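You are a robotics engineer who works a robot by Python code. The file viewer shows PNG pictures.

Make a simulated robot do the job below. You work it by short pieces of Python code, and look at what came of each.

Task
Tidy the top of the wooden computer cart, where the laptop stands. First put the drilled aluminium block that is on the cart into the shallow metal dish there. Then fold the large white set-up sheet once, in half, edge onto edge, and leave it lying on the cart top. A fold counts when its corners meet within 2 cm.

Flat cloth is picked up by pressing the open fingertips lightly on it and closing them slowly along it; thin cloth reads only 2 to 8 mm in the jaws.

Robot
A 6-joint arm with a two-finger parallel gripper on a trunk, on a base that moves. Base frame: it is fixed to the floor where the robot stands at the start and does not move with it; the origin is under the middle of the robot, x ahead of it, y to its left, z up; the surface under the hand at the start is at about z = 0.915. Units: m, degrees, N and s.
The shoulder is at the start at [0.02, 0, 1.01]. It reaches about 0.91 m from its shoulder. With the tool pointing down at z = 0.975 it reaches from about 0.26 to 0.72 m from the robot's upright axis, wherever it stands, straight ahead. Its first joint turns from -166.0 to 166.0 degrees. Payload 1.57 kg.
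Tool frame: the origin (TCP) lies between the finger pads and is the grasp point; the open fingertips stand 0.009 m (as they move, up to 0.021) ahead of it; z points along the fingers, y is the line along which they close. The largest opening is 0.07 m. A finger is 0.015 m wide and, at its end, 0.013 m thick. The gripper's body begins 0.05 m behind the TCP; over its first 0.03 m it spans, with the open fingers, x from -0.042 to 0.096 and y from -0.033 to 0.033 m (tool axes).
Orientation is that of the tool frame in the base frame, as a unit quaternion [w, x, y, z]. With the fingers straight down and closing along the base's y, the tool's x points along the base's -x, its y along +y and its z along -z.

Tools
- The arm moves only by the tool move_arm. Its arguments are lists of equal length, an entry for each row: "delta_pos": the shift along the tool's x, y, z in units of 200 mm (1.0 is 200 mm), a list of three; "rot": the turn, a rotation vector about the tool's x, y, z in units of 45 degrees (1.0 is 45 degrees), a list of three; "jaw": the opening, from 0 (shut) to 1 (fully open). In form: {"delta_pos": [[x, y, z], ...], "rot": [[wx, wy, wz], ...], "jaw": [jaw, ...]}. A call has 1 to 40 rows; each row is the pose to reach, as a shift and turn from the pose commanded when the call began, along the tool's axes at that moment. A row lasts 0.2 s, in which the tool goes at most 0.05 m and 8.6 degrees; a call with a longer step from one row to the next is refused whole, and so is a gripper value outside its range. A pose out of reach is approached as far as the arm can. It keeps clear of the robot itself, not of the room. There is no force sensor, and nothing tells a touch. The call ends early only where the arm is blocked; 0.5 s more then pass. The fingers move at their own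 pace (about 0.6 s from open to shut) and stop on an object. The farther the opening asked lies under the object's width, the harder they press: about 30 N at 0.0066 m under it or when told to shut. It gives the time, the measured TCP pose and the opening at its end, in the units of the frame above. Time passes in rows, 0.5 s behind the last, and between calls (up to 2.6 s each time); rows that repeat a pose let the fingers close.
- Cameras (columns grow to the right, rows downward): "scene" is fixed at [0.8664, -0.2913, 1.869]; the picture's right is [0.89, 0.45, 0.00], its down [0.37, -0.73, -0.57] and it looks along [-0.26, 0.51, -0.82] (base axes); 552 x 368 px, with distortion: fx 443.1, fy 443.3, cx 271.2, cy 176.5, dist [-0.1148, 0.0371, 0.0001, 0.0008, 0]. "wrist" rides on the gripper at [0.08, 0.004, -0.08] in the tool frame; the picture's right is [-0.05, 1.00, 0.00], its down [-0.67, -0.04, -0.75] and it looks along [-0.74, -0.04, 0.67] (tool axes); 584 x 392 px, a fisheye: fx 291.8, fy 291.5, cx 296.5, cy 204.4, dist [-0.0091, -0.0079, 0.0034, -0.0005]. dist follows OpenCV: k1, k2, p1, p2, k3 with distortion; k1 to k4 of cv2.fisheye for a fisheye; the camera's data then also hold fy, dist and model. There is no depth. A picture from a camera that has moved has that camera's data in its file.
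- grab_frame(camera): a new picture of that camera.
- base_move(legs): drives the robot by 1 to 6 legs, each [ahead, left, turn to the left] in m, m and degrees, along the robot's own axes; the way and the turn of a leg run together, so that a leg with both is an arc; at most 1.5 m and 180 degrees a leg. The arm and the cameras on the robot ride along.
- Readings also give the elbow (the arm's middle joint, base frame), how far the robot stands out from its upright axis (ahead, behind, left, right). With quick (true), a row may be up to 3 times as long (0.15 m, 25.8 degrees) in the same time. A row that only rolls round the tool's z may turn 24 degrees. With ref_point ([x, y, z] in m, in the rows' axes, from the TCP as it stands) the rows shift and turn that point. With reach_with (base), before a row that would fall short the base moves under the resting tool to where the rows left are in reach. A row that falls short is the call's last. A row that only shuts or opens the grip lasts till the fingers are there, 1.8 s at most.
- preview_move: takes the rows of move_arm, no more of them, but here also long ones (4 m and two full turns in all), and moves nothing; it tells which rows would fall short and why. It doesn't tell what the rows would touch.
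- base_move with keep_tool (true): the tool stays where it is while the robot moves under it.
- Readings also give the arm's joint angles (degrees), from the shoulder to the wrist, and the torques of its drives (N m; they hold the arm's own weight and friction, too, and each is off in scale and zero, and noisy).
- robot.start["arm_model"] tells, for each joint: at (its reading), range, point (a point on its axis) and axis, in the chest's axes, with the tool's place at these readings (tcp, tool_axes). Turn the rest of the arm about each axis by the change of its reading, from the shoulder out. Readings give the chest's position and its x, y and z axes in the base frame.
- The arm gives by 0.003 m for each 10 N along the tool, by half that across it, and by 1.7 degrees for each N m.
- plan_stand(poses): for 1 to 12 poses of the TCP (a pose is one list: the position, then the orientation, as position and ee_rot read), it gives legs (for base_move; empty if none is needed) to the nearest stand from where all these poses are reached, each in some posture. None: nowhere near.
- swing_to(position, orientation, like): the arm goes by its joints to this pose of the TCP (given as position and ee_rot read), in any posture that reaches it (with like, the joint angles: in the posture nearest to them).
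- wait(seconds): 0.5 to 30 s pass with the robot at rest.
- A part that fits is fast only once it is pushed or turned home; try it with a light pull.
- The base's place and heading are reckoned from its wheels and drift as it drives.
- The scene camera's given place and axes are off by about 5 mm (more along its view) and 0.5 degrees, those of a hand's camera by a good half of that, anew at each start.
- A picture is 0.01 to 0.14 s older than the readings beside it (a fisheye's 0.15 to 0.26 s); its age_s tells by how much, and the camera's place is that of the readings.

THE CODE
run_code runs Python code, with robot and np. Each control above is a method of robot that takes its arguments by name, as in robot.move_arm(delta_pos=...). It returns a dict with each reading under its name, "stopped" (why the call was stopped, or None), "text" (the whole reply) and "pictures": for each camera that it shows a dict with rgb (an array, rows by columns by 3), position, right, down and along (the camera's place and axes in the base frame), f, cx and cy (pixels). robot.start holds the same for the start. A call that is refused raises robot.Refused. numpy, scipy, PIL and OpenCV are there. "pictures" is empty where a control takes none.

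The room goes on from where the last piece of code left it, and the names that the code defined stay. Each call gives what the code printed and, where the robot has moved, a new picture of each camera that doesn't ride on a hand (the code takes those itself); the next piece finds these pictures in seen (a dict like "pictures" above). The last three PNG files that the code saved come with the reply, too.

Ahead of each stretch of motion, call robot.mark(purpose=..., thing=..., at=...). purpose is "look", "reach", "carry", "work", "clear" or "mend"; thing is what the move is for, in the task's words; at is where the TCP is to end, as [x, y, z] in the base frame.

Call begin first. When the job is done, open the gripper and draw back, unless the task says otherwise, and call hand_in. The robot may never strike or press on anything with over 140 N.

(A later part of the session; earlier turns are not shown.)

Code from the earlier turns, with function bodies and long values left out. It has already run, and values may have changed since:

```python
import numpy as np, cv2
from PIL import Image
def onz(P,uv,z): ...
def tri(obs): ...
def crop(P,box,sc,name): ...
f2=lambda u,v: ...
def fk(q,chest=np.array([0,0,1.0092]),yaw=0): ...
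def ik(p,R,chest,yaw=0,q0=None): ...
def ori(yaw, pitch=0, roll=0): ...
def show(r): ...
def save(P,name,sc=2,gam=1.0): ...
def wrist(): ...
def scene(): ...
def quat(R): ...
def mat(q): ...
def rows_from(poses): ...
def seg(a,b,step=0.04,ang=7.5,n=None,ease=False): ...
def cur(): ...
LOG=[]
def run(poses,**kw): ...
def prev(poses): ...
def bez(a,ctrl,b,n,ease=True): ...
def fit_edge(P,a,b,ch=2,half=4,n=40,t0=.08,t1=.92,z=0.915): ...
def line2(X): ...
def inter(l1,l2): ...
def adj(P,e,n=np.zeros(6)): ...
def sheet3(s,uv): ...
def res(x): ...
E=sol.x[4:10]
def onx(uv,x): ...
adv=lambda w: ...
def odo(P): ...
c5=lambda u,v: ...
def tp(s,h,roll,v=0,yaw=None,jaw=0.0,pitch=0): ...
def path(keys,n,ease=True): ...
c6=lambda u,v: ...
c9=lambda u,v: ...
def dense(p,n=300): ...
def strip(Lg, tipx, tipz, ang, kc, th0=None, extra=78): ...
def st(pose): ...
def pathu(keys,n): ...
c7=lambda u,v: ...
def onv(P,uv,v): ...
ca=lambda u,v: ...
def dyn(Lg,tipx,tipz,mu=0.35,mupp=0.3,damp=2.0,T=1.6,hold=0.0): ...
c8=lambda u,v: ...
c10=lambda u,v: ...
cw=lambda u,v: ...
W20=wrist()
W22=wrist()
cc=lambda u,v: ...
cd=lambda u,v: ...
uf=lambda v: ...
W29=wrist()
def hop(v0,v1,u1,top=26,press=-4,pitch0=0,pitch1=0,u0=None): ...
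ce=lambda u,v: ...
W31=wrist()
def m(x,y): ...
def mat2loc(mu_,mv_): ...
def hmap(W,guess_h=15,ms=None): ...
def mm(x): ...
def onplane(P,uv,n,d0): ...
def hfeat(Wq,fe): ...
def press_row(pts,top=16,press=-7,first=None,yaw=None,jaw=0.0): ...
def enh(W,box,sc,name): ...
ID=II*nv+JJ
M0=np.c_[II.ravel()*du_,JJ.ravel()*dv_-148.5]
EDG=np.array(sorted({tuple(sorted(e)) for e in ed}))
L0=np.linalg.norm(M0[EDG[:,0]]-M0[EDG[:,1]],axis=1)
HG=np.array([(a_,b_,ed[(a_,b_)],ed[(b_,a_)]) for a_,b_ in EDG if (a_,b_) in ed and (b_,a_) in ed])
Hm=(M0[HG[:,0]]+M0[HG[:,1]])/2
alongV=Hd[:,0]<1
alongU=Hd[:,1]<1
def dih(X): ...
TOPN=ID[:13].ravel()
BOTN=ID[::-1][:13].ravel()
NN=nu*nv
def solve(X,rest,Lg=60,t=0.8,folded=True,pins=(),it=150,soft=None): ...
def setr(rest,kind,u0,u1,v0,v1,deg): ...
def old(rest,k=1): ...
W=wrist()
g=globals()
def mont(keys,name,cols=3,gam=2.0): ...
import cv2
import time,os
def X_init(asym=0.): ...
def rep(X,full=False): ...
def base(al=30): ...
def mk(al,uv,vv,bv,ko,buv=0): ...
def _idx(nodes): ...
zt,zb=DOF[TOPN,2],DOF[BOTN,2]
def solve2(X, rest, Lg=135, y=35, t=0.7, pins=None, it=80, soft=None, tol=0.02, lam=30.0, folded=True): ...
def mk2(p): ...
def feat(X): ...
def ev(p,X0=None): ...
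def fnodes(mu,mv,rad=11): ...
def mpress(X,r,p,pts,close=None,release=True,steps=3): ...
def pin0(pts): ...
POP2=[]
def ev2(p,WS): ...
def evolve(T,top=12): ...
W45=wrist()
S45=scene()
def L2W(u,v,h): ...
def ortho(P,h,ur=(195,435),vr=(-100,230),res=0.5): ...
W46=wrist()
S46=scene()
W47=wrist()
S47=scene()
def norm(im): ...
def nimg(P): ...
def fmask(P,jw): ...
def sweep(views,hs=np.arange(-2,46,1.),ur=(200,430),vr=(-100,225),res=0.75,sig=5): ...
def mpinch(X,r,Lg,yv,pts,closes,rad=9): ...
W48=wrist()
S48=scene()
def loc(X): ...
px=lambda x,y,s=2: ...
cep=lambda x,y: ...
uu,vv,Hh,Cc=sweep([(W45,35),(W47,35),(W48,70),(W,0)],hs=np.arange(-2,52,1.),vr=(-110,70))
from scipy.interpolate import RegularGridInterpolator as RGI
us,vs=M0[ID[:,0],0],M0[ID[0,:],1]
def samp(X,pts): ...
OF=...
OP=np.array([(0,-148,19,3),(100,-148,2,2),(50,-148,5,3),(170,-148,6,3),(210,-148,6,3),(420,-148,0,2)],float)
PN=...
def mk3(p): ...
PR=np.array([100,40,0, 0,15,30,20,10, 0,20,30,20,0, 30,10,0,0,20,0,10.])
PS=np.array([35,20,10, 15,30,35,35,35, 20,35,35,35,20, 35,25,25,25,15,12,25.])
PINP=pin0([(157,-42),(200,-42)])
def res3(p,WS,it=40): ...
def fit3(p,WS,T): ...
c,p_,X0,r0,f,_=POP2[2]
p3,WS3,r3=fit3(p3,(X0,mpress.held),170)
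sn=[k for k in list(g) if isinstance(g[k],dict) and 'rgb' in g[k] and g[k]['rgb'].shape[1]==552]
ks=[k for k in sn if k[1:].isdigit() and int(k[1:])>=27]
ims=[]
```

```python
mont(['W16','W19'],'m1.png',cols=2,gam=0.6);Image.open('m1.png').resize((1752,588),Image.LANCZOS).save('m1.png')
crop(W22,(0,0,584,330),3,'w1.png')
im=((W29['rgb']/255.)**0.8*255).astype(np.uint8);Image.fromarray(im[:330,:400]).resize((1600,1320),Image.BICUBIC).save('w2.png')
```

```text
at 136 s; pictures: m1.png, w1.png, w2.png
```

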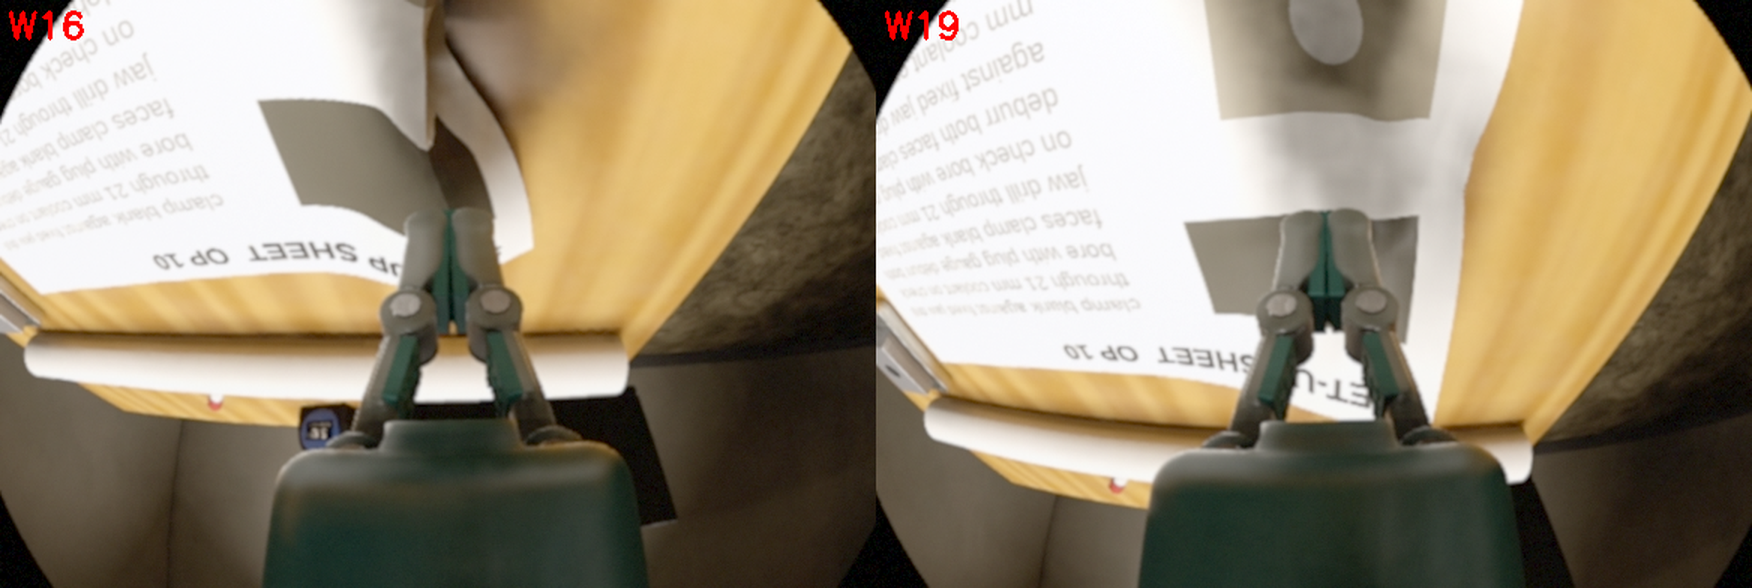

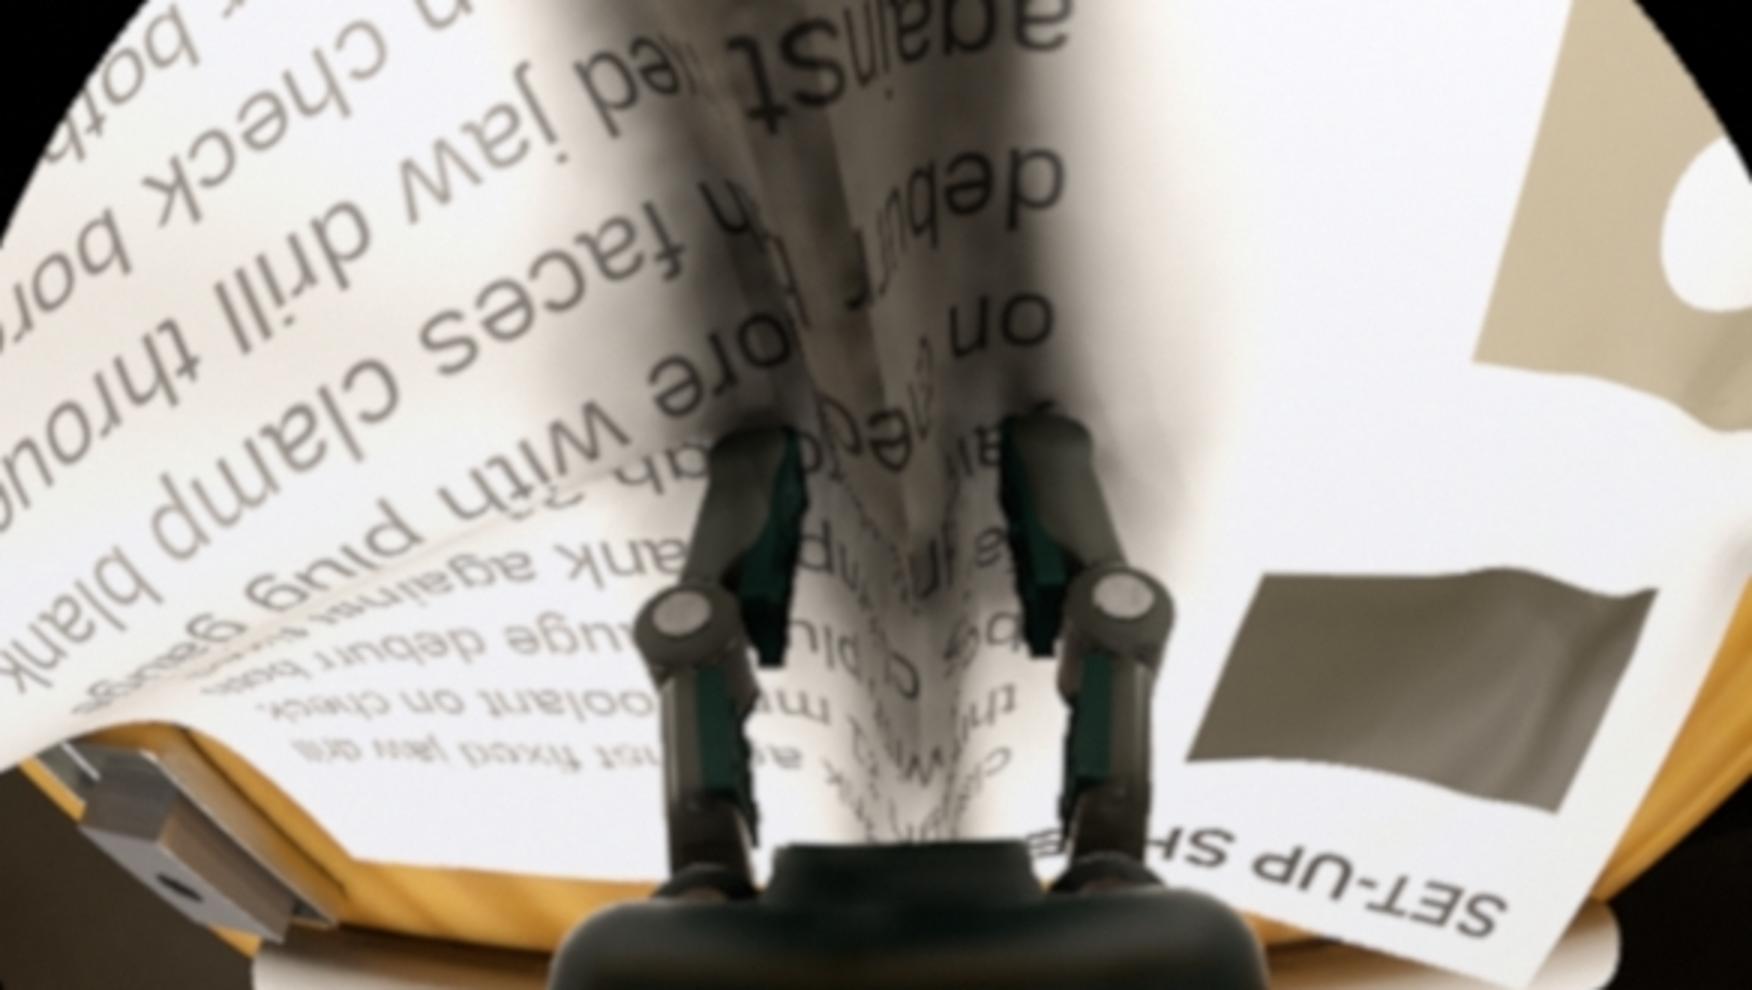

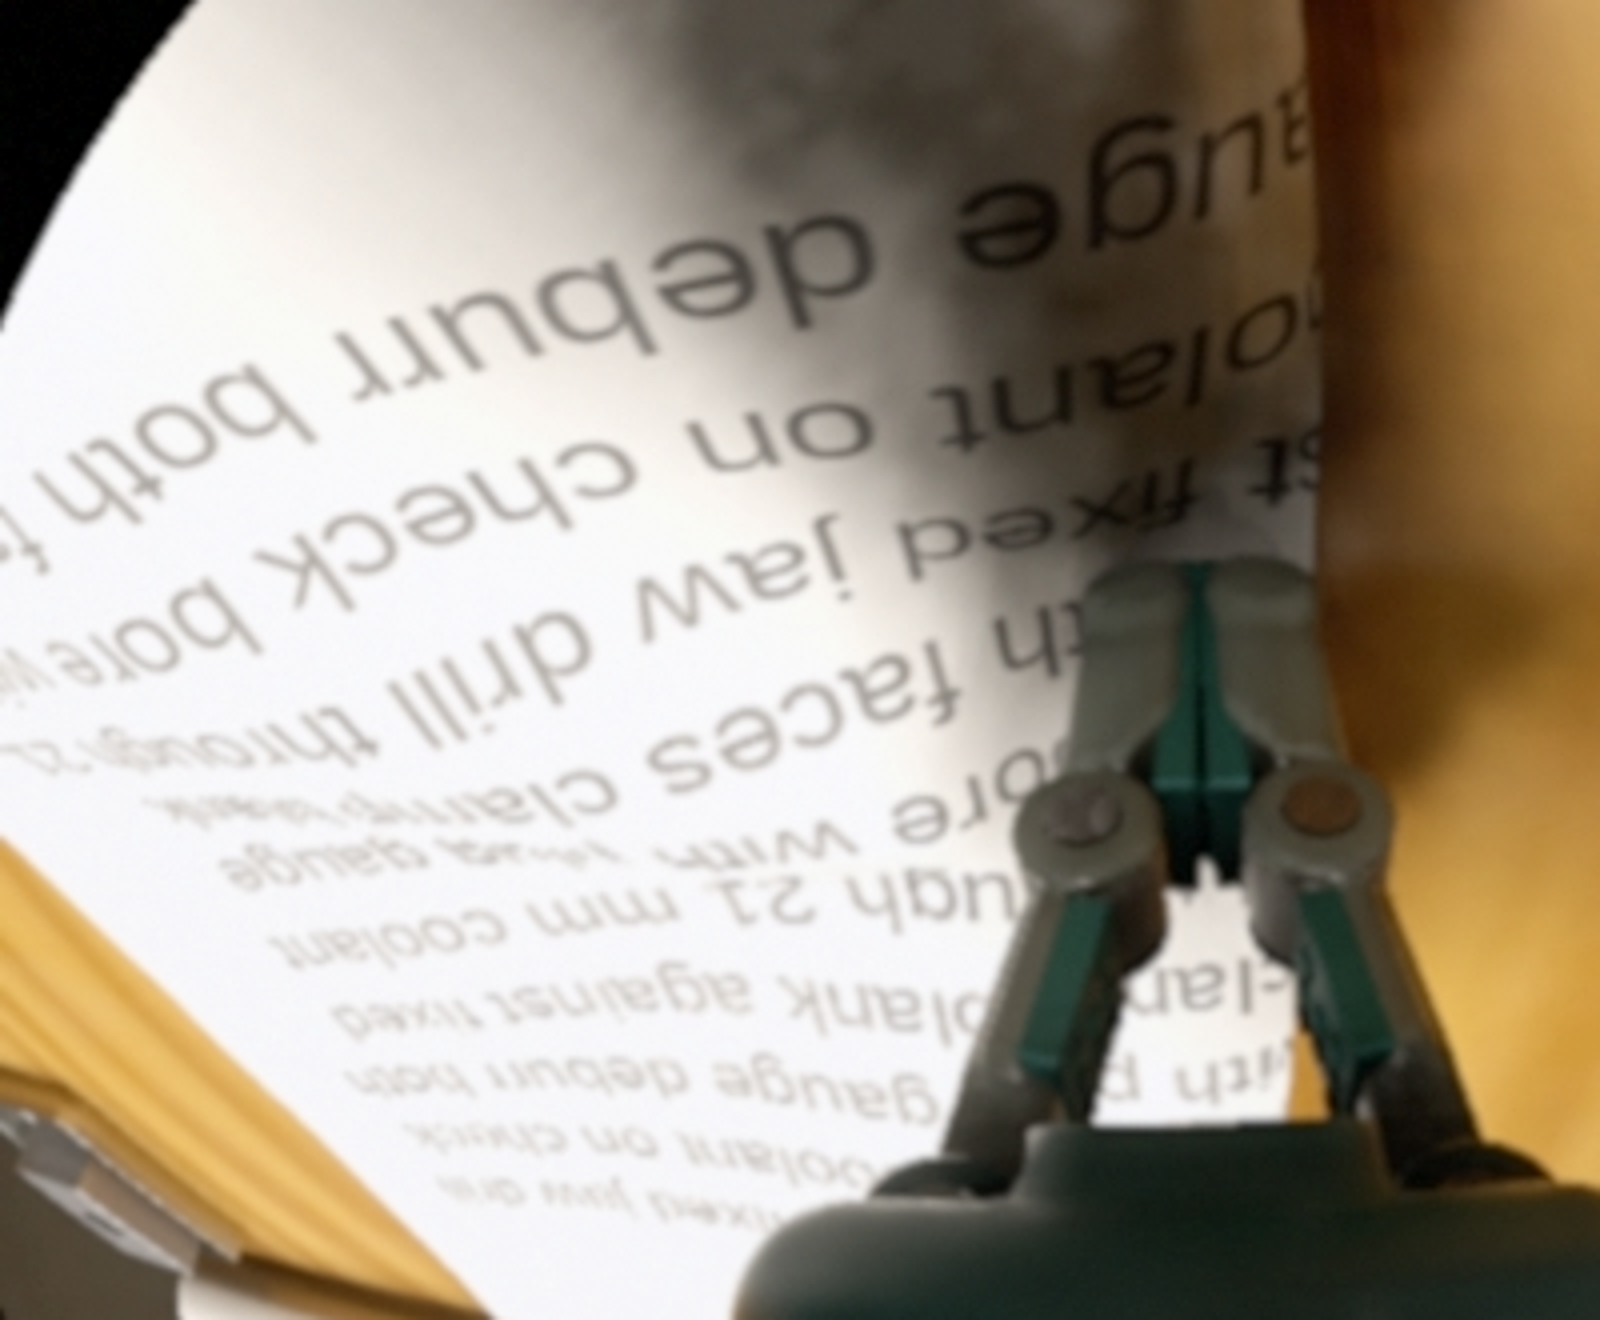

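```python
L00=np.linalg.norm(M0[EDG[:,0]]-M0[EDG[:,1]],axis=1);Em=(M0[EDG[:,0]]+M0[EDG[:,1]])/2;Ed=M0[EDG[:,0]]-M0[EDG[:,1]]
def setL(q):
    global L0
    gs=lambda x,c,s:np.exp(-0.5*((x-c)/s)**2)
    eu=(q[0]*gs(Em[:,0],172,14)+q[2]*gs(Em[:,0],248,14)+q[4]*gs(Em[:,0],375,14))*gs(Em[:,1],0,30)/35+q[5]*gs(Em[:,0],172,14)*gs(Em[:,1],-50,25)/35+q[6]*gs(Em[:,0],172,14)*gs(Em[:,1],50,25)/35
    evv=(q[1]*gs(Em[:,0],155,22)+q[3]*gs(Em[:,0],265,22))*gs(Em[:,1],8,14)/35
    L0=np.hypot(Ed[:,0]*(1-eu),Ed[:,1]*(1-evv))
camL=loc(odo(S48)['position'])[0]
def place(X):
    a,b=X[ID[28,0],:2],X[ID[14,0],:2];A,Bq=np.array([209.5,-86.5]),np.array([420.5,-84.]);th=np.arctan2(*(Bq-A)[::-1])-np.arctan2(*(b-a)[::-1])
    R=np.array([[np.cos(th),-np.sin(th)],[np.sin(th),np.cos(th)]]);Y=X.copy();Y[:,:2]=(X[:,:2]-a)@R.T+A;Y[:,2]+=np.where(M0[:,0]<210,2,0.5);return Y
def app(Y): return camL[:2]+(Y[:,:2]-camL[:2])*((camL[2]-1)/(camL[2]-Y[:,2]))[:,None]
STATES={'free':([],(221,-72),[(270,-67),(322,-61),(380,-73)],(219,219,236)),
 'S46':([(157,-42),(200,-42)],(216.5,-78.5),[(260,-85),(320,-86),(385,-80)],(219,219,236)),
 'S33':([(160,28)],(224,-48),[(270,-42),(310,-39),(375,-58)],(207,213,215)),
 'S37':([(26,-17),(26,9)],(220,-82),[(270,-75),(320,-69),(380,-74)],(215,221,253)),
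 'S39':([(30,-137),(30,-115)],(218,-91),[(270,-90),(330,-82),(372,-74)],(215,221,247)),
 'S36':([],(217,-73),[(270,-74),(320,-75),(375,-73)],(234,215,214))}
def obsres(X,k):
    _,cn,ed,lf=STATES[k];A=app(place(X));e=A[ID[:15,0]]
    l=np.maximum(A[ID[:15,20],1],A[ID[28:13:-1,20],1])
    return np.r_[(e[0]-cn)/2,[(np.interp(u,e[:,0],e[:,1])-v)/2 for u,v in ed],(l[[0,6,14]]-lf)/3.5]
PN4=['Lg','al','U105','U142','U172','V-50','V0','V50','bV0','old','tu','tv','bu','bv','ou','tuR','tuL']
PR4=np.array([100,20, 5,15,15, 15,20,15, 20,15, 0.3,0.1,0.3,0,0.3,0.1,0.1]);PS4=np.array([35,12, 15,20,20, 20,20,20, 20,15, 1.,1.,1.,1.,1.,.7,.7])
def mk4(p):
    setL(p[10:]);return mk3(np.array([p[0],p[1],0, 0,p[2],p[3],p[4],0, p[5]/2,p[5],p[6],p[7],p[7]/2, p[8],p[8]/2,0,0,p[9],0,0]))
def res4(p,WS,it=40):
    r=mk4(p);out={};rs=[]
    for k in WS:
        X,_=solve2(WS[k],r,Lg=p[0],y=300,it=it,tol=0.015,pins=pin0(STATES[k][0]) if STATES[k][0] else None,lam=3.);out[k]=X;rs.append(obsres(X,k))
    return np.r_[np.concatenate(rs),0.6*(samp(out['free'],OF)[:,2]-OF[:,2])/OF[:,3],(p-PR4)/PS4],out
def fit4(p,WS,T):
    t0=time.time();r,WS=res4(p,WS,80);mu=2.
    while time.time()-t0<T:
        r,WS=res4(p,WS,40)
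        J=np.array([(res4(p+np.eye(len(p))[k]*PS4[k]*0.1,WS,8)[0]-r)/0.1 for k in range(len(p))]).T
        for _ in range(4):
            q=p-PS4*np.linalg.solve(J.T@J+mu*np.eye(len(p)),J.T@r);r2,W2=res4(q,WS,60)
            if r2@r2<r@r:p,r,WS=q,r2,W2;mu/=2;break
            mu*=5
        else:break
    print('cost',round(r@r,1),'prior',round(r[-len(p):]@r[-len(p):],1),dict(zip(PN4,p.round(1).tolist())),round(time.time()-t0))
    for k in WS:print(k,obsres(WS[k],k).round(1),rep(WS[k]))
    return p,WS,r
p4=PR4.copy();p4[10]=1.8;p4[12]=1;p4[0]=90
WS4={k:WS3[0].copy() for k in ('free','S33','S37','S39')};WS4['S46']=WS3[1].copy()
p4,WS4,r4=fit4(p4,WS4,150)
```

```text
cost 427.6 prior 39.4 {'Lg': 78.2, 'al': 6.3, 'U105': -12.4, 'U142': 18.7, 'U172': 19.7, 'V-50': 24.8, 'V0': -11.5, 'V50': -39.2, 'bV0': -15.9, 'old': 43.8, 'tu': 1.2, 'tv': 2.6, 'bu': -0.8, 'bv': -2.0, 'ou': -0.9, 'tuR': 1.2, 'tuL': 1.2} 144
free [-5.  -0.1 -0.6 -1.8 -0.5 -1.5 -0.1  0.1] R top 26 bot 3 gap 23 | L top 5 bot 4 gap 4 | fold R 0 C 3 L 28 | Rmid 30 Lmid 18 Cmid 4 openC 8
S33 [-6.9 -0.3 -1.2 -3.  -4.3  1.6 -0.4  4.9] R top 55 bot 6 gap 49 | L top 3 bot 3 gap 5 | fold R 9 C 1 L 24 | Rmid 45 Lmid 3 Cmid 4 openC 11
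S37 [-4.   2.4  1.9  1.2 -0.3 -0.5  0.2 -4.9] R top 18 bot -0 gap 19 | L top 4 bot 4 gap 4 | fold R -0 C 3 L 28 | Rmid 28 Lmid 22 Cmid 4 openC 0
S39 [-2.4  2.5  3.6  4.1 -0.4  3.5  4.6 -3.8] R top 1 bot 0 gap 4 | L top 19 bot 10 gap 10 | fold R 0 C 2 L 25 | Rmid 17 Lmid 38 Cmid 3 openC 6
S46 [-3.5 -2.   0.9  2.   0.   0.1  2.2  0.8] R top 1 bot 1 gap 3 | L top 6 bot 6 gap 7 | fold R 3 C 1 L 32 | Rmid 3 Lmid 29 Cmid 3 openC 8
at 136 s; pictures: none, as the robot has not moved
```

```python
L0=L00.copy()
def strip(P,h,u0,vr,w=(70,12),res=0.2):
    im,q=ortho(adj(P,E),h,ur=(u0-w[0],u0+w[1]),vr=vr,res=res);return np.clip(norm(im)*1.0,0,255)
a=[strip(W20,1,214.5,(-145,85))]
for P,h in ((W46,4),(W47,6),(W,5),(W31,4)):a.append(strip(P,h,418,(-100,130)))
im=np.hstack(a).astype(np.uint8);im=cv2.cvtColor(im,cv2.COLOR_GRAY2RGB);im[::4,350]=(255,0,0)
Image.fromarray(im[::-1,::-1]).save('o.png')
```

```text
at 136 s; pictures: none, as the robot has not moved
```

View /o.png

```text
The path /o.png does not exist. Please provide a valid path.
```

```python
print(os.getcwd(),im.shape)
Image.fromarray(np.ascontiguousarray(im[::-1,::-1])).resize((1845,1035),Image.LANCZOS).save('o2.png')
```

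```text
/workdir/runs/start0 (1150, 2050, 3)
at 136 s; pictures: o2.png
```

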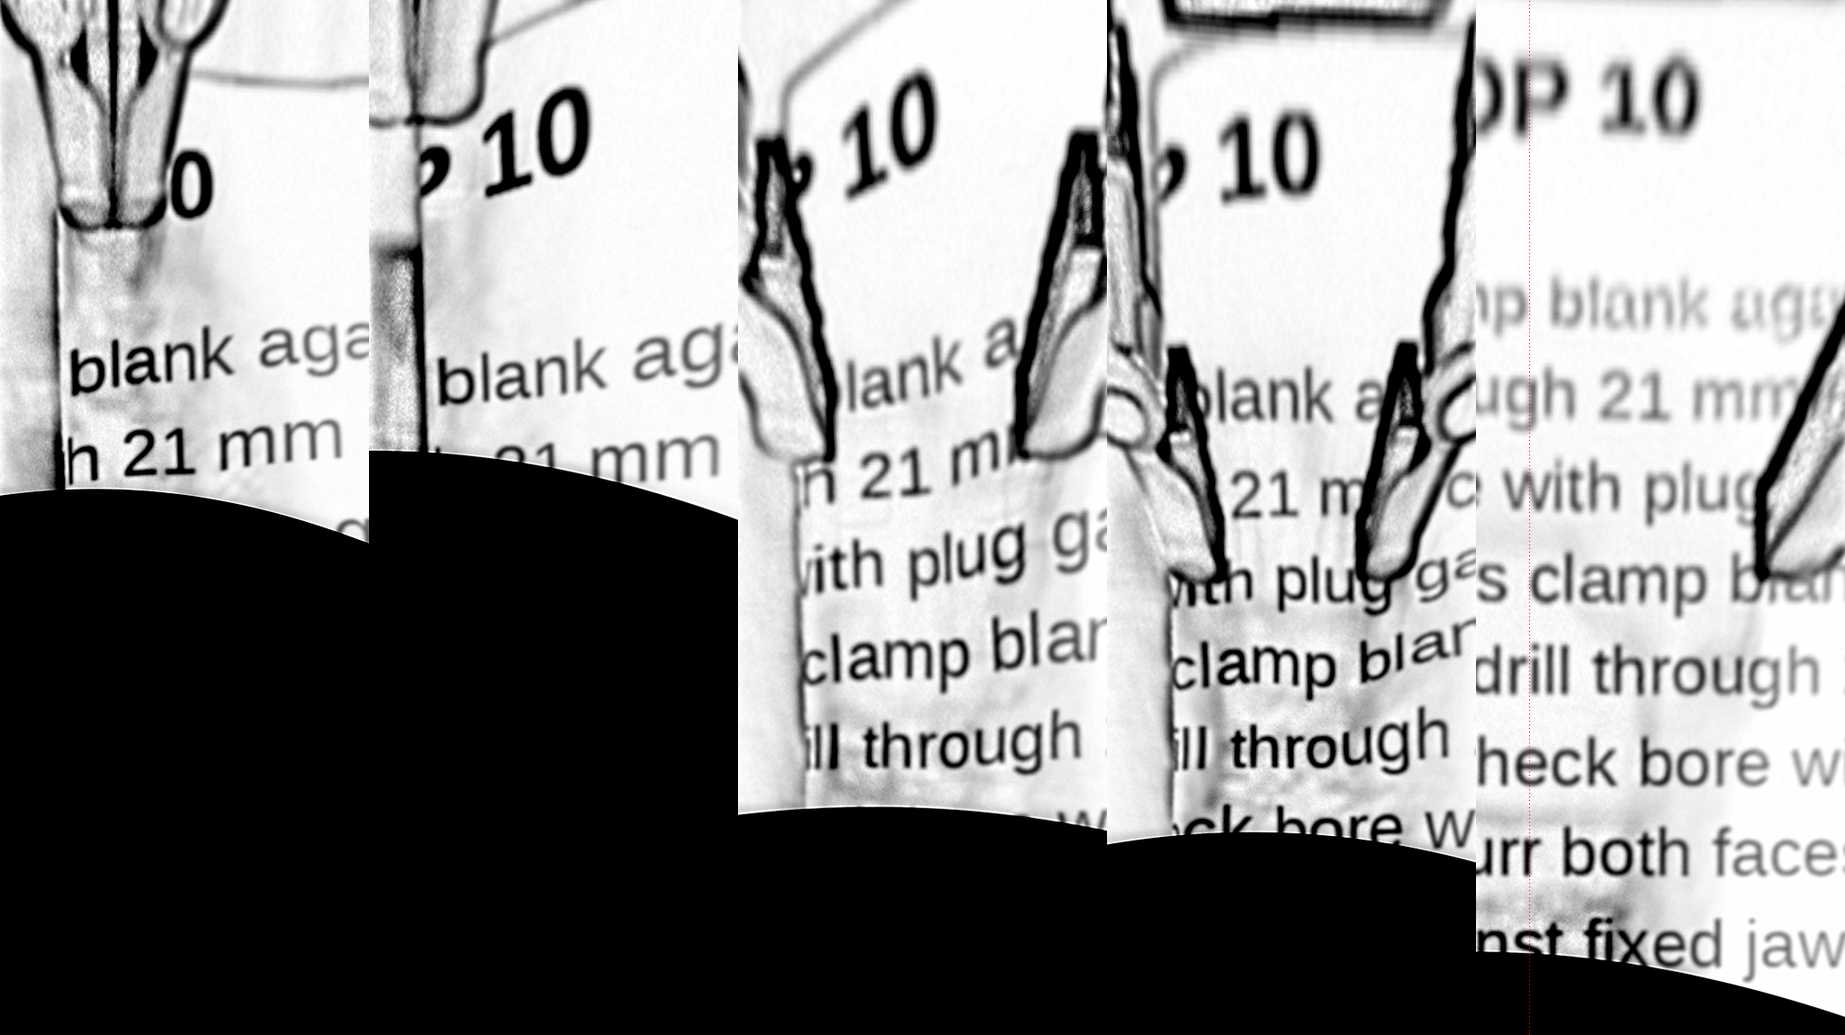

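```python
from scipy.interpolate import CubicSpline
PN4=['Lg','al','U142','V0','bV0','old','c-148','c-74','c0','c74','c148','tu','tv']
PR4=np.array([100,20, 10,15,15,15, -2,-1,0,0,0, 0.2,0.1]);PS4=np.array([35,12, 20,20,20,15, 1.5,1.5,1.5,1.5,1.5, 0.6,0.6])
def mk4(p):
    global L0
    M=M0.copy();cf=CubicSpline([-148.5,-74,0,74,148.5],p[6:11],bc_type='natural');M[ID[14],0]+=cf(M0[ID[14],1]);Ed=M[EDG[:,0]]-M[EDG[:,1]]
    gs=lambda x,c,s:np.exp(-0.5*((x-c)/s)**2)
    L0=np.hypot(Ed[:,0]*(1-p[11]*gs(Em[:,0],172,14)*gs(Em[:,1],0,30)/35),Ed[:,1]*(1-p[12]*gs(Em[:,0],155,22)*gs(Em[:,1],8,14)/35))
    return mk3(np.array([p[0],p[1],0, 0,p[2]/2,p[2],p[2],0, p[3]/3,p[3],p[3],p[3]/2,0, p[4],p[4]/2,0,0,p[5],0,0]))
WS0={k:WS3[0].copy() for k in ('free','S33','S37','S39')};WS0['S46']=WS3[1].copy()
for cs in ((-3,-0.5,1,0.5,-1),(-1,-2,-3,-1,1)):
    p=PR4.copy();p[6:11]=cs;r,Wq_=res4(p,WS0,100);print(cs,round(r@r))
    for k in Wq_:print(k,obsres(Wq_[k],k).round(1),rep(Wq_[k]))
p5=PR4.copy();p5[6:11]=(-3,-0.5,1,0.5,-1)
p5,WS5,r5=fit4(p5,WS0,170)
```

```text
(-3, -0.5, 1, 0.5, -1) 1592
free [-6.7 -5.3 -6.  -7.1  1.5 -0.3  1.5  0.1] R top 10 bot 0 gap 10 | L top 11 bot 0 gap 12 | fold R 30 C 6 L 30 | Rmid 19 Lmid 19 Cmid 5 openC 2
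S33 [ -9.5 -13.8 -15.5 -15.7  -3.8   3.1   2.1   3.5] R top 16 bot 0 gap 16 | L top 7 bot 0 gap 8 | fold R 37 C 2 L 23 | Rmid 25 Lmid 14 Cmid 2 openC 2
S37 [-6.  -1.1 -2.6 -3.5  2.   0.1  0.6 -4.7] R top 7 bot -0 gap 7 | L top 8 bot -0 gap 10 | fold R 30 C 6 L 30 | Rmid 18 Lmid 18 Cmid 4 openC 0
S39 [-3.9  0.6  2.   1.4 -0.1  0.4  1.1 -2. ] R top 0 bot -0 gap 4 | L top 10 bot 0 gap 12 | fold R 27 C 7 L 34 | Rmid 12 Lmid 21 Cmid 5 openC 2
S46 [-2.6 -4.6 -0.2  2.2  1.9  0.5  3.1  2.7] R top 9 bot 0 gap 11 | L top 20 bot 1 gap 22 | fold R 18 C 3 L 42 | Rmid 12 Lmid 29 Cmid 3 openC 2
(-1, -2, -3, -1, 1) 1445
free [-2.6 -6.1 -5.3 -5.1 -0.2 -2.6  0.2 -7. ] R top 10 bot -0 gap 13 | L top 2 bot -0 gap 5 | fold R -0 C 13 L -0 | Rmid 25 Lmid 15 Cmid 8 openC 0
S33 [ -4.1 -11.2 -10.6 -10.3  -5.    0.9   0.4  -0.7] R top 32 bot 0 gap 34 | L top 3 bot -0 gap 9 | fold R -1 C 4 L 0 | Rmid 36 Lmid 11 Cmid 3 openC 2
S37 [ -1.8  -2.1  -2.4  -1.8   0.2  -1.4  -0.3 -11.8] R top 6 bot -0 gap 11 | L top 2 bot -0 gap 5 | fold R -0 C 13 L -0 | Rmid 23 Lmid 16 Cmid 7 openC 0
S39 [ -1.2   1.8   2.7   2.7  -0.4   0.2   1.8 -10.1] R top 0 bot -0 gap 7 | L top 7 bot -0 gap 8 | fold R -0 C 13 L -0 | Rmid 15 Lmid 22 Cmid 7 openC 1
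S46 [-2.5 -0.5  2.4  3.   0.4 10.5 10.2 -7.1] R top 1 bot 0 gap 6 | L top 46 bot 1 gap 47 | fold R 2 C 5 L -1 | Rmid 3 Lmid 42 Cmid 9 openC 6
cost 278.9 prior 28.7 {'Lg': 140.3, 'al': 19.3, 'U142': 50.9, 'V0': 35.4, 'bV0': 18.7, 'old': 0.1, 'c-148': -5.2, 'c-74': -4.9, 'c0': -2.9, 'c74': -1.9, 'c148': -1.0, 'tu': 1.4, 'tv': 0.3} 163
free [-1.5  1.   0.1 -2.5  0.9 -1.9  1.  -1.2] R top 35 bot 0 gap 38 | L top 12 bot 1 gap 15 | fold R 8 C 3 L 23 | Rmid 30 Lmid 21 Cmid 7 openC 3
S33 [-5.2  1.7 -1.  -3.7  0.3  0.8 -0.5  1.2] R top 60 bot 6 gap 56 | L top 3 bot 0 gap 9 | fold R 25 C 1 L 10 | Rmid 48 Lmid 7 Cmid 5 openC 5
S37 [ 0.1  0.  -0.2 -0.6  0.9  0.   1.2 -5.6] R top 19 bot 0 gap 25 | L top 16 bot 2 gap 18 | fold R 7 C 3 L 25 | Rmid 27 Lmid 24 Cmid 5 openC -0
S39 [ 2.7 -1.6 -0.   0.9 -0.7  1.8  2.7 -3.9] R top 0 bot -0 gap 16 | L top 22 bot 3 gap 22 | fold R 3 C 3 L 25 | Rmid 15 Lmid 29 Cmid 5 openC 0
S46 [ 1.9 -2.8  1.3  3.4  1.2  2.1  5.1  1. ] R top 15 bot -0 gap 21 | L top 29 bot 15 gap 17 | fold R -1 C -2 L 34 | Rmid 15 Lmid 39 Cmid 2 openC 0
at 136 s; pictures: none, as the robot has not moved
```

```python
r5_=mk4(p5);MODS={'skew':(p5[0],L0.copy(),r5_,WS5['free'])}
setL(p4[10:]);MODS['puck']=(p4[0],L0.copy(),mk3(np.array([p4[0],p4[1],0, 0,p4[2],p4[3],p4[4],0, p4[5]/2,p4[5],p4[6],p4[7],p4[7]/2, p4[8],p4[8]/2,0,0,p4[9],0,0])),WS4['free'])
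MODS['hinge']=(p3[0],L00.copy(),mk3(p3),WS3[0])
MIR=np.empty(NN,int);MIR[ID]=ID[::-1]
def mpinch2(mod,yz,pts,closes,both=False,rad=9):
    global L0
    Lg,L0,r,X=MODS[mod];yv=np.where((Hm[:,0]<135)|(Hm[:,0]>285),np.maximum(yz,np.degrees(np.abs(r))+3),300.);r0=r
    ns=[fnodes(*q,rad=rad) for q in pts];n=np.concatenate(ns);kw=dict(Lg=Lg,y=yv,it=35,tol=0.08);Xfree=X.copy();z0=X[n,2].max()
    for s in (0.5,1):
        T=X[n].copy();T[:,2]=z0*(1-s)+0.4;X,r=solve2(X,r,pins=(n,T,np.tile([0,0,1e6],(len(n),1))),**kw)
    d=np.array(pts[1],float)-pts[0];d/=np.linalg.norm(d);sg=np.r_[np.ones(len(ns[0])),np.zeros(len(ns[1]))]
    mid=np.mean(pts,0);X=X.copy();bump=1.5*np.exp(-(((M0[TOPN]-mid)@d)/15)**2);X[TOPN,2]+=bump
    if both:n=np.r_[n,MIR[n]];sg=np.r_[sg,sg];X[BOTN,2]+=bump
    T0=X[n].copy();T0[:,2]=0.4;out=[];c0=0
    for cl in closes:
        for c in (np.array([0.1,0.4,1])*cl if c0==0 else [(c0+cl)/2,cl]):
            T=T0.copy();T[:,:2]+=sg[:,None]*d*c;X,r=solve2(X,r,pins=(n,T,np.tile([1e6,1e6,1e6],(len(n),1))),**kw)
        c0=cl;Xr,_=solve2(X,r,Lg=Lg,y=300,it=120,tol=0.04,lam=300.);out.append((cl,X,Xr,r))
    return out
def gp(X):
    d=X[ID[0,0]]-X[ID[28,0]];return '%2.0f(z%2.0f L%2.0f)'%(np.linalg.norm(d),d[2],np.linalg.norm(X[ID[0,20]]-X[ID[28,20]]))
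CAND={'diag':[(7,-141),(60,-89)],'V-105':[(22,-141),(22,-66)],'V-75':[(22,-111),(22,-37)],'V-45':[(22,-82),(22,-7)],'V-45in':[(82,-82),(82,-7)]}
t0=time.time();RES={}
for nm,pts in CAND.items():
  for mod in MODS:
    o=mpinch2(mod,25,pts,(10,18,26));RES[nm,mod]=o
    print('%-7s %-6s'%(nm,mod),gp(MODS[mod][3]),'->',*[gp(Xr) for cl,X,Xr,r in o],round(time.time()-t0))
```

```text
diag    skew   38(z35 L15) -> 28(z22 L15) 22(z 6 L15) 28(z 0 L15) 5
diag    puck   23(z23 L 4) -> 13(z10 L 4) 15(z 0 L 4) 21(z 0 L 4) 10
diag    hinge  30(z30 L 4) -> 20(z19 L 4) 14(z 3 L 4) 21(z 0 L 4) 15
V-105   skew   38(z35 L15) -> 37(z34 L15) 30(z27 L15) 25(z22 L18) 19
V-105   puck   23(z23 L 4) -> 14(z13 L 4)  8(z 5 L 4)  9(z 4 L 3) 26
V-105   hinge  30(z30 L 4) -> 25(z24 L 5) 13(z12 L 5)  7(z 0 L17) 32
V-75    skew   38(z35 L15) -> 31(z28 L15) 28(z25 L17) 34(z31 L22) 36
V-75    puck   23(z23 L 4) -> 20(z19 L 4) 12(z11 L 4)  8(z 5 L11) 45
V-75    hinge  30(z30 L 4) -> 24(z24 L 4)  7(z 6 L20)  9(z 7 L27) 52
V-45    skew   38(z35 L15) -> 31(z28 L15) 30(z28 L20) 38(z35 L31) 56
V-45    puck   23(z23 L 4) -> 22(z22 L 4) 20(z19 L 4) 18(z16 L20) 65
V-45    hinge  30(z30 L 4) -> 20(z20 L 4) 22(z22 L14) 10(z 8 L14) 72
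V-45in  skew   38(z35 L15) -> 40(z38 L10) 56(z52 L43) 67(z62 L62) 77
V-45in  puck   23(z23 L 4) -> 11(z10 L 3) 16(z14 L 3) 20(z17 L 4) 84
V-45in  hinge  30(z30 L 4) ->  6(z 5 L 4)  6(z 0 L 7) 17(z14 L12) 89
at 136 s; pictures: none, as the robot has not moved
```

```python
ims=[]
for k in ('S10','S11','S12','S13','S14','S15','S16','S19','S20','S22','S24','S25'):
    im=cv2.resize(g[k]['rgb'][60:260,200:450],None,fx=1.8,fy=1.8,interpolation=cv2.INTER_CUBIC);cv2.putText(im,k,(5,20),0,0.7,(255,0,0),2);ims.append(im)
Image.fromarray(np.vstack([np.hstack(ims[i:i+4]) for i in range(0,len(ims),4)])).save('m1.png')
for i,r in enumerate(LOG[:21]):
    R=mat(r['ee_rot']);print(i,np.round(st((np.array(r['position']),R,0))).tolist(),r['opening'],R[:,2].round(2))
```

```text
0 [397.0, 77.0, 251.0] 0.0697 [ 0.07 -0.33 -0.94]
1 [402.0, 3.0, 224.0] 0.0501 [ 0.06 -0.34 -0.94]
2 [-41.0, 79.0, -118.0] 0.0501 [ 0.01 -0.34 -0.94]
3 [-50.0, 7.0, -134.0] 0.0501 [ 0.01 -0.34 -0.94]
4 [-51.0, 53.0, -130.0] 0.0544 [ 0.01 -0.34 -0.94]
5 [468.0, 37.0, 10.0] 0.0676 [-0.  0. -1.]
6 [466.0, -10.0, 9.0] 0.0689 [-0.  0. -1.]
7 [433.0, 3.0, 8.0] 0.0033 [ 0.01 -0.01 -1.  ]
8 [301.0, 124.0, 6.0] 0.0015 [ 0.81  0.07 -0.58]
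9 [259.0, 103.0, 8.0] 0.0015 [0.99 0.07 0.12]
10 [148.0, 72.0, 5.0] 0.0015 [1.   0.08 0.  ]
11 [95.0, 65.0, 4.0] 0.0694 [ 0.99  0.08 -0.07]
12 [392.0, 64.0, -39.0] 0.0003 [ 0.02 -0.21 -0.98]
13 [381.0, 1.0, -52.0] 0.0003 [ 0.01 -0.2  -0.98]
14 [378.0, 1.0, 3.0] 0.0003 [-0. -0. -1.]
15 [360.0, 52.0, 3.0] 0.0003 [-0. -0. -1.]
16 [212.0, 25.0, -0.0] 0.07 [-0.  0. -1.]
17 [212.0, -12.0, -0.0] 0.07 [ 0.  0. -1.]
18 [211.0, -0.0, -1.0] 0.0285 [ 0. -0. -1.]
19 [211.0, 0.0, -1.0] 0.0015 [ 0.01 -0.   -1.  ]
20 [212.0, 196.0, 26.0] 0.0015 [ 0.01 -0.   -1.  ]
at 136 s; pictures: m1.png
```

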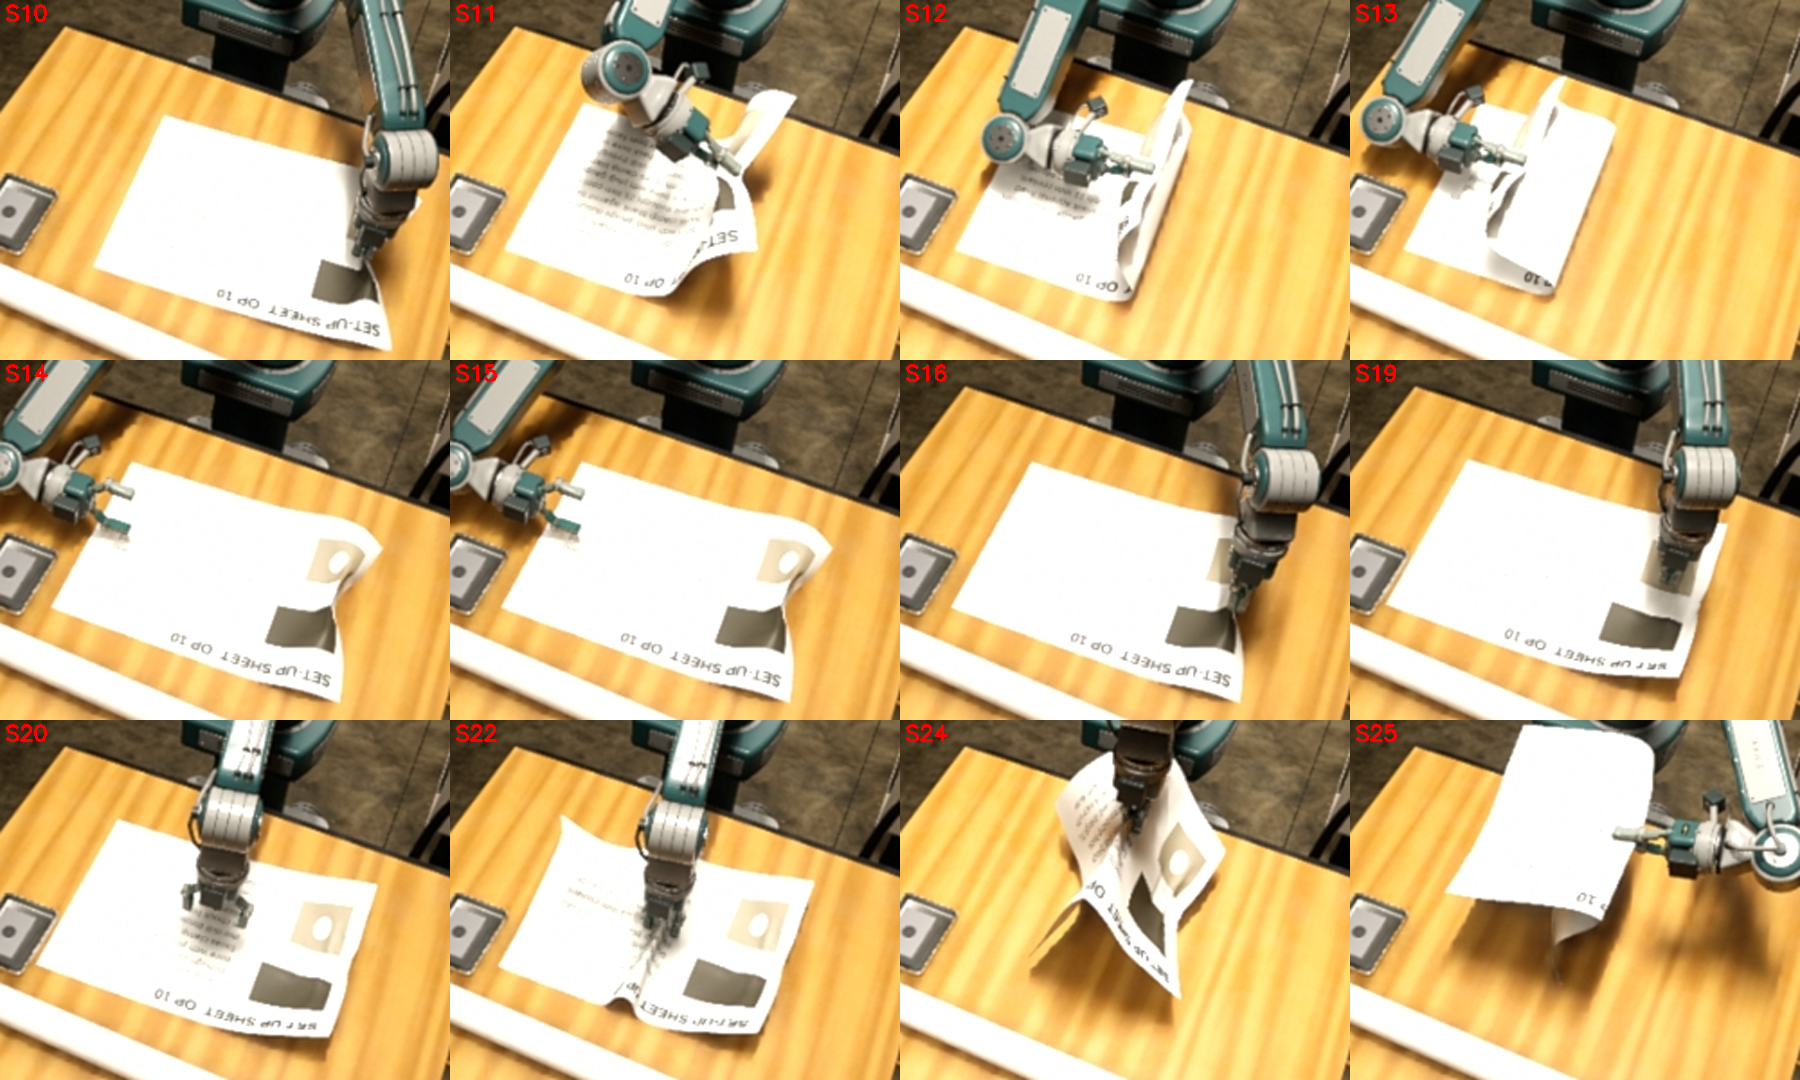

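```python
PN4=['Lg','al','U105','U142','U172','V-50','V0','V50','bV0','old','c-148','c-74','c0','c74','c148','tu','tv','bu']
PR4=np.array([78,25, 10,40,40, 40,50,20,40,20, -2.5,-1.5,-1,-0.5,0, 0.3,0.2,0.3]);PS4=np.array([10,15, 25,40,40, 40,40,30,40,20, 1.2,1.,1.,1.,1., 0.8,0.8,0.8])
def mk4(p):
    global L0
    M=M0.copy();cf=CubicSpline([-148.5,-74,0,74,148.5],p[10:15],bc_type='natural');M[ID[14],0]+=cf(M0[ID[14],1]);Ed=M[EDG[:,0]]-M[EDG[:,1]]
    gs=lambda x,c,s:np.exp(-0.5*((x-c)/s)**2)
    L0=np.hypot(Ed[:,0]*(1-(p[15]*gs(Em[:,0],172,14)+p[17]*gs(Em[:,0],248,14))*gs(Em[:,1],0,30)/35),Ed[:,1]*(1-p[16]*gs(Em[:,0],155,22)*gs(Em[:,1],8,14)/35))
    return mk3(np.array([p[0],p[1],0, 0,p[2],p[3],p[4],0, p[5]/2,p[5],p[6],p[7],p[7]/2, p[8],p[8]/2,0,0,p[9],0,0]))
p6=np.array([82,22, 5,110,75, 70,70,20,10,20, -2.5,-2,-1.5,-0.8,0, 0.6,0.3,0.])
p6,WS6,r6=fit4(p6,WS0,260)
```

```text
cost 273.3 prior 15.2 {'Lg': 86.3, 'al': 35.3, 'U105': 0.6, 'U142': 69.5, 'U172': 74.8, 'V-50': 109.0, 'V0': 42.3, 'V50': -1.0, 'bV0': 45.6, 'old': 30.1, 'c-148': -3.8, 'c-74': -2.0, 'c0': -1.3, 'c74': 0.3, 'c148': -0.5, 'tu': 1.3, 'tv': 1.9, 'bu': -0.1} 261
free [-2.3  1.5  2.   1.6  3.3 -1.9  0.  -0.4] R top 39 bot 4 gap 38 | L top 9 bot 3 gap 13 | fold R 10 C 4 L 27 | Rmid 41 Lmid 20 Cmid 4 openC 7
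S33 [-3.  -2.1 -2.1 -2.4 -1.   1.7  0.5  5.2] R top 60 bot 4 gap 58 | L top 9 bot 4 gap 16 | fold R 12 C 3 L 26 | Rmid 51 Lmid 16 Cmid 6 openC 9
S37 [-1.1  0.8  1.4  2.5  2.9 -1.   0.5 -4.7] R top 23 bot -0 gap 28 | L top 13 bot -0 gap 18 | fold R 10 C 6 L 29 | Rmid 36 Lmid 24 Cmid 5 openC 0
S39 [ 0.8 -0.4  1.3  2.9  0.6  2.2  2.9 -5.6] R top 0 bot -0 gap 12 | L top 20 bot 2 gap 19 | fold R 8 C 2 L 18 | Rmid 19 Lmid 29 Cmid 7 openC 4
S46 [-1.  -4.3 -0.8  1.   0.4 -1.8  1.4 -1. ] R top 3 bot 2 gap 6 | L top 5 bot 2 gap 5 | fold R 13 C 1 L 26 | Rmid 5 Lmid 27 Cmid 5 openC 6
at 136 s; pictures: none, as the robot has not moved
```

```python
r6_=mk4(p6);MODS['combo']=(p6[0],L0.copy(),r6_,WS6['free'])
CAND={'V-105':[(22,-141),(22,-66)],'V-105b':[(52,-141),(52,-66)],'V-90':[(22,-126),(22,-52)],'R-75':[(52,-111),(22,-37)],'V-90c':[(82,-126),(82,-52)],'D65':[(15,-141),(45,-66)]}
t0=time.time()
for nm,pts in CAND.items():
  for mod in ('hinge','puck','combo'):
    s='%-7s %-6s '%(nm,mod)+gp(MODS[mod][3])
    for yz,cl in ((30,(14,24)),(65,(26,38))):
        o=mpinch2(mod,yz,pts,cl);RES[nm,mod,yz]=o;s+='  | y%d '%yz+' '.join(gp(Xr) for cl,X,Xr,r in o)
    print(s,round(time.time()-t0))
```

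```text
V-105   hinge  30(z30 L 4)  | y30 25(z24 L 5)  8(z 6 L 5)  | y65 29(z29 L 4) 22(z22 L 5) 7
V-105   puck   23(z23 L 4)  | y30 13(z11 L 4)  9(z 6 L 3)  | y65 18(z17 L 4) 22(z21 L 4) 16
V-105   combo  38(z35 L13)  | y30 28(z24 L13) 22(z19 L16)  | y65 33(z30 L13) 27(z24 L13) 23
V-105b  hinge  30(z30 L 4)  | y30 22(z22 L 4) 16(z14 L 5)  | y65 29(z29 L 4) 17(z16 L 4) 31
V-105b  puck   23(z23 L 4)  | y30 15(z14 L 4) 14(z11 L 4)  | y65 16(z15 L 4) 13(z11 L 4) 38
V-105b  combo  38(z35 L13)  | y30 30(z27 L13) 26(z24 L12)  | y65 33(z30 L13) 23(z21 L13) 46
V-90    hinge  30(z30 L 4)  | y30 13(z12 L 8)  6(z 4 L22)  | y65 23(z23 L 5) 13(z13 L11) 57
V-90    puck   23(z23 L 4)  | y30 12(z11 L 4)  9(z 5 L 9)  | y65 19(z18 L 4) 16(z15 L 3) 68
V-90    combo  38(z35 L13)  | y30 25(z21 L15) 17(z10 L19)  | y65 34(z30 L14) 27(z24 L15) 76
R-75    hinge  30(z30 L 4)  | y30 26(z25 L 5) 25(z25 L13)  | y65 31(z31 L 5) 33(z32 L 5) 89
R-75    puck   23(z23 L 4)  | y30 16(z15 L 4) 19(z18 L 4)  | y65 23(z23 L 4) 20(z19 L 4) 103
R-75    combo  38(z35 L13)  | y30 33(z30 L15) 36(z32 L20)  | y65 32(z29 L14) 27(z21 L17) 116
V-90c   hinge  30(z30 L 4)  | y30 17(z17 L 4) 11(z 7 L 6)  | y65 29(z29 L 4) 12(z11 L 5) 123
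V-90c   puck   23(z23 L 4)  | y30 12(z11 L 3) 10(z 4 L 4)  | y65 11(z10 L 3)  9(z 3 L 3) 131
V-90c   combo  38(z35 L13)  | y30 29(z27 L12) 17(z15 L12)  | y65 34(z31 L12) 27(z25 L12) 138
D65     hinge  30(z30 L 4)  | y30 26(z26 L 4) 20(z19 L 4)  | y65 29(z29 L 4) 30(z29 L 4) 144
D65     puck   23(z23 L 4)  | y30 18(z17 L 4) 13(z10 L 4)  | y65 23(z22 L 4) 22(z21 L 4) 152
D65     combo  38(z35 L13)  | y30 31(z28 L13) 26(z20 L13)  | y65 36(z33 L13) 37(z34 L13) 159
at 136 s; pictures: none, as the robot has not moved
```

```python
def flipsolve(mod,X=None,pins=None,rmod=None):
    global L0,TOPN,BOTN,zt,zb
    Lg,L0,r,X0=MODS[mod]
    if rmod is not None:r=rmod(r.copy())
    if X is None:X=X0*[1,-1,-1];X[:,2]-=X[:,2].min()
    TOPN,BOTN=BOTN,TOPN;zt,zb=zb,zt
    try:X,_=solve2(X,r,Lg=Lg,y=300,it=300,tol=0.01,lam=1000.,pins=pins)
    finally:TOPN,BOTN=BOTN,TOPN;zt,zb=zb,zt
    return X
for mod in ('hinge','puck','combo','skew'):
    X=flipsolve(mod);print(mod,solve2.k,rep(X,mod=='combo'))
```

```text
hinge 47 R top -0 bot 0 gap 1 | L top -0 bot 0 gap 1 | fold R 9 C 3 L 0 | Rmid 0 Lmid 0 Cmid 1 openC -0
puck 113 R top -0 bot 0 gap 10 | L top -0 bot 0 gap 5 | fold R 35 C 26 L 1 | Rmid -0 Lmid -0 Cmid 11 openC 1
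combo 55 R top -0 bot 0 gap 12 | L top -0 bot 0 gap 7 | fold R 20 C 23 L 5 | Rmid -0 Lmid 0 Cmid 9 openC 2
top
[[ 0  0  0  0  0  2  2  0  0  0  0]
 [ 0  0  0  0  1  4  4  1  0  0  0]
 [ 0  0  0  0  2  7  6  1  0  0  0]
 [ 0  0  0  0  3  9  7  2  0  0  0]
 [ 0  0  0  1  4  9  7  2  0  0  0]
 [ 0  1  2  4  7  8  7  3  1  0  0]
 [ 9 13 16 18 18 17 13  8  4  1  0]
 [20 22 24 23 22 23 25 22 18 12  5]]
bot
[[ 0  0  1  1  0  3  3  3  2  1  0]
 [ 5  6  7  7  6  6  6  6  4  2  0]
 [ 9 10 12 12 10  9  8  7  4  2  1]
 [13 14 15 15 13 12 10  8  6  4  2]
 [17 18 19 19 18 17 15 12 10  8  5]
 [21 22 22 22 22 21 19 17 15 12  8]
 [23 24 24 22 20 19 19 18 18 14  9]
 [20 22 24 23 22 23 25 22 18 12  5]]
skew 33 R top -0 bot 0 gap 15 | L top -0 bot -0 gap 8 | fold R 17 C 19 L 5 | Rmid -0 Lmid -0 Cmid 7 openC 4
at 136 s; pictures: none, as the robot has not moved
```

```python
ims=[ortho(odo(g[k]),1,ur=(-30,470),vr=(-190,200),res=0.6)[0] for k in ('S19','S20')]
Image.fromarray(np.hstack(ims)).save('o.png')
crop(W20,(400,0,584,330),4,'w1.png')
x,e=tri([(adj(W20,E),(521,301)),(adj(W22,E),px(1527,985,3))]);print(loc(x),e)
for h in (0,10,20,30):print(h,loc(onz(adj(W20,E),[(521,301)],0.915+h/1000)))
```

```text
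[[313.4 -33.8  82.8]] [0.0096, 0.0096]
0 [[ 580.2 -322.2    0. ]]
10 [[ 551.1 -289.7   10. ]]
20 [[ 522.  -257.2   20. ]]
30 [[ 492.9 -224.7   30. ]]
at 136 s; pictures: o.png, w1.png
```

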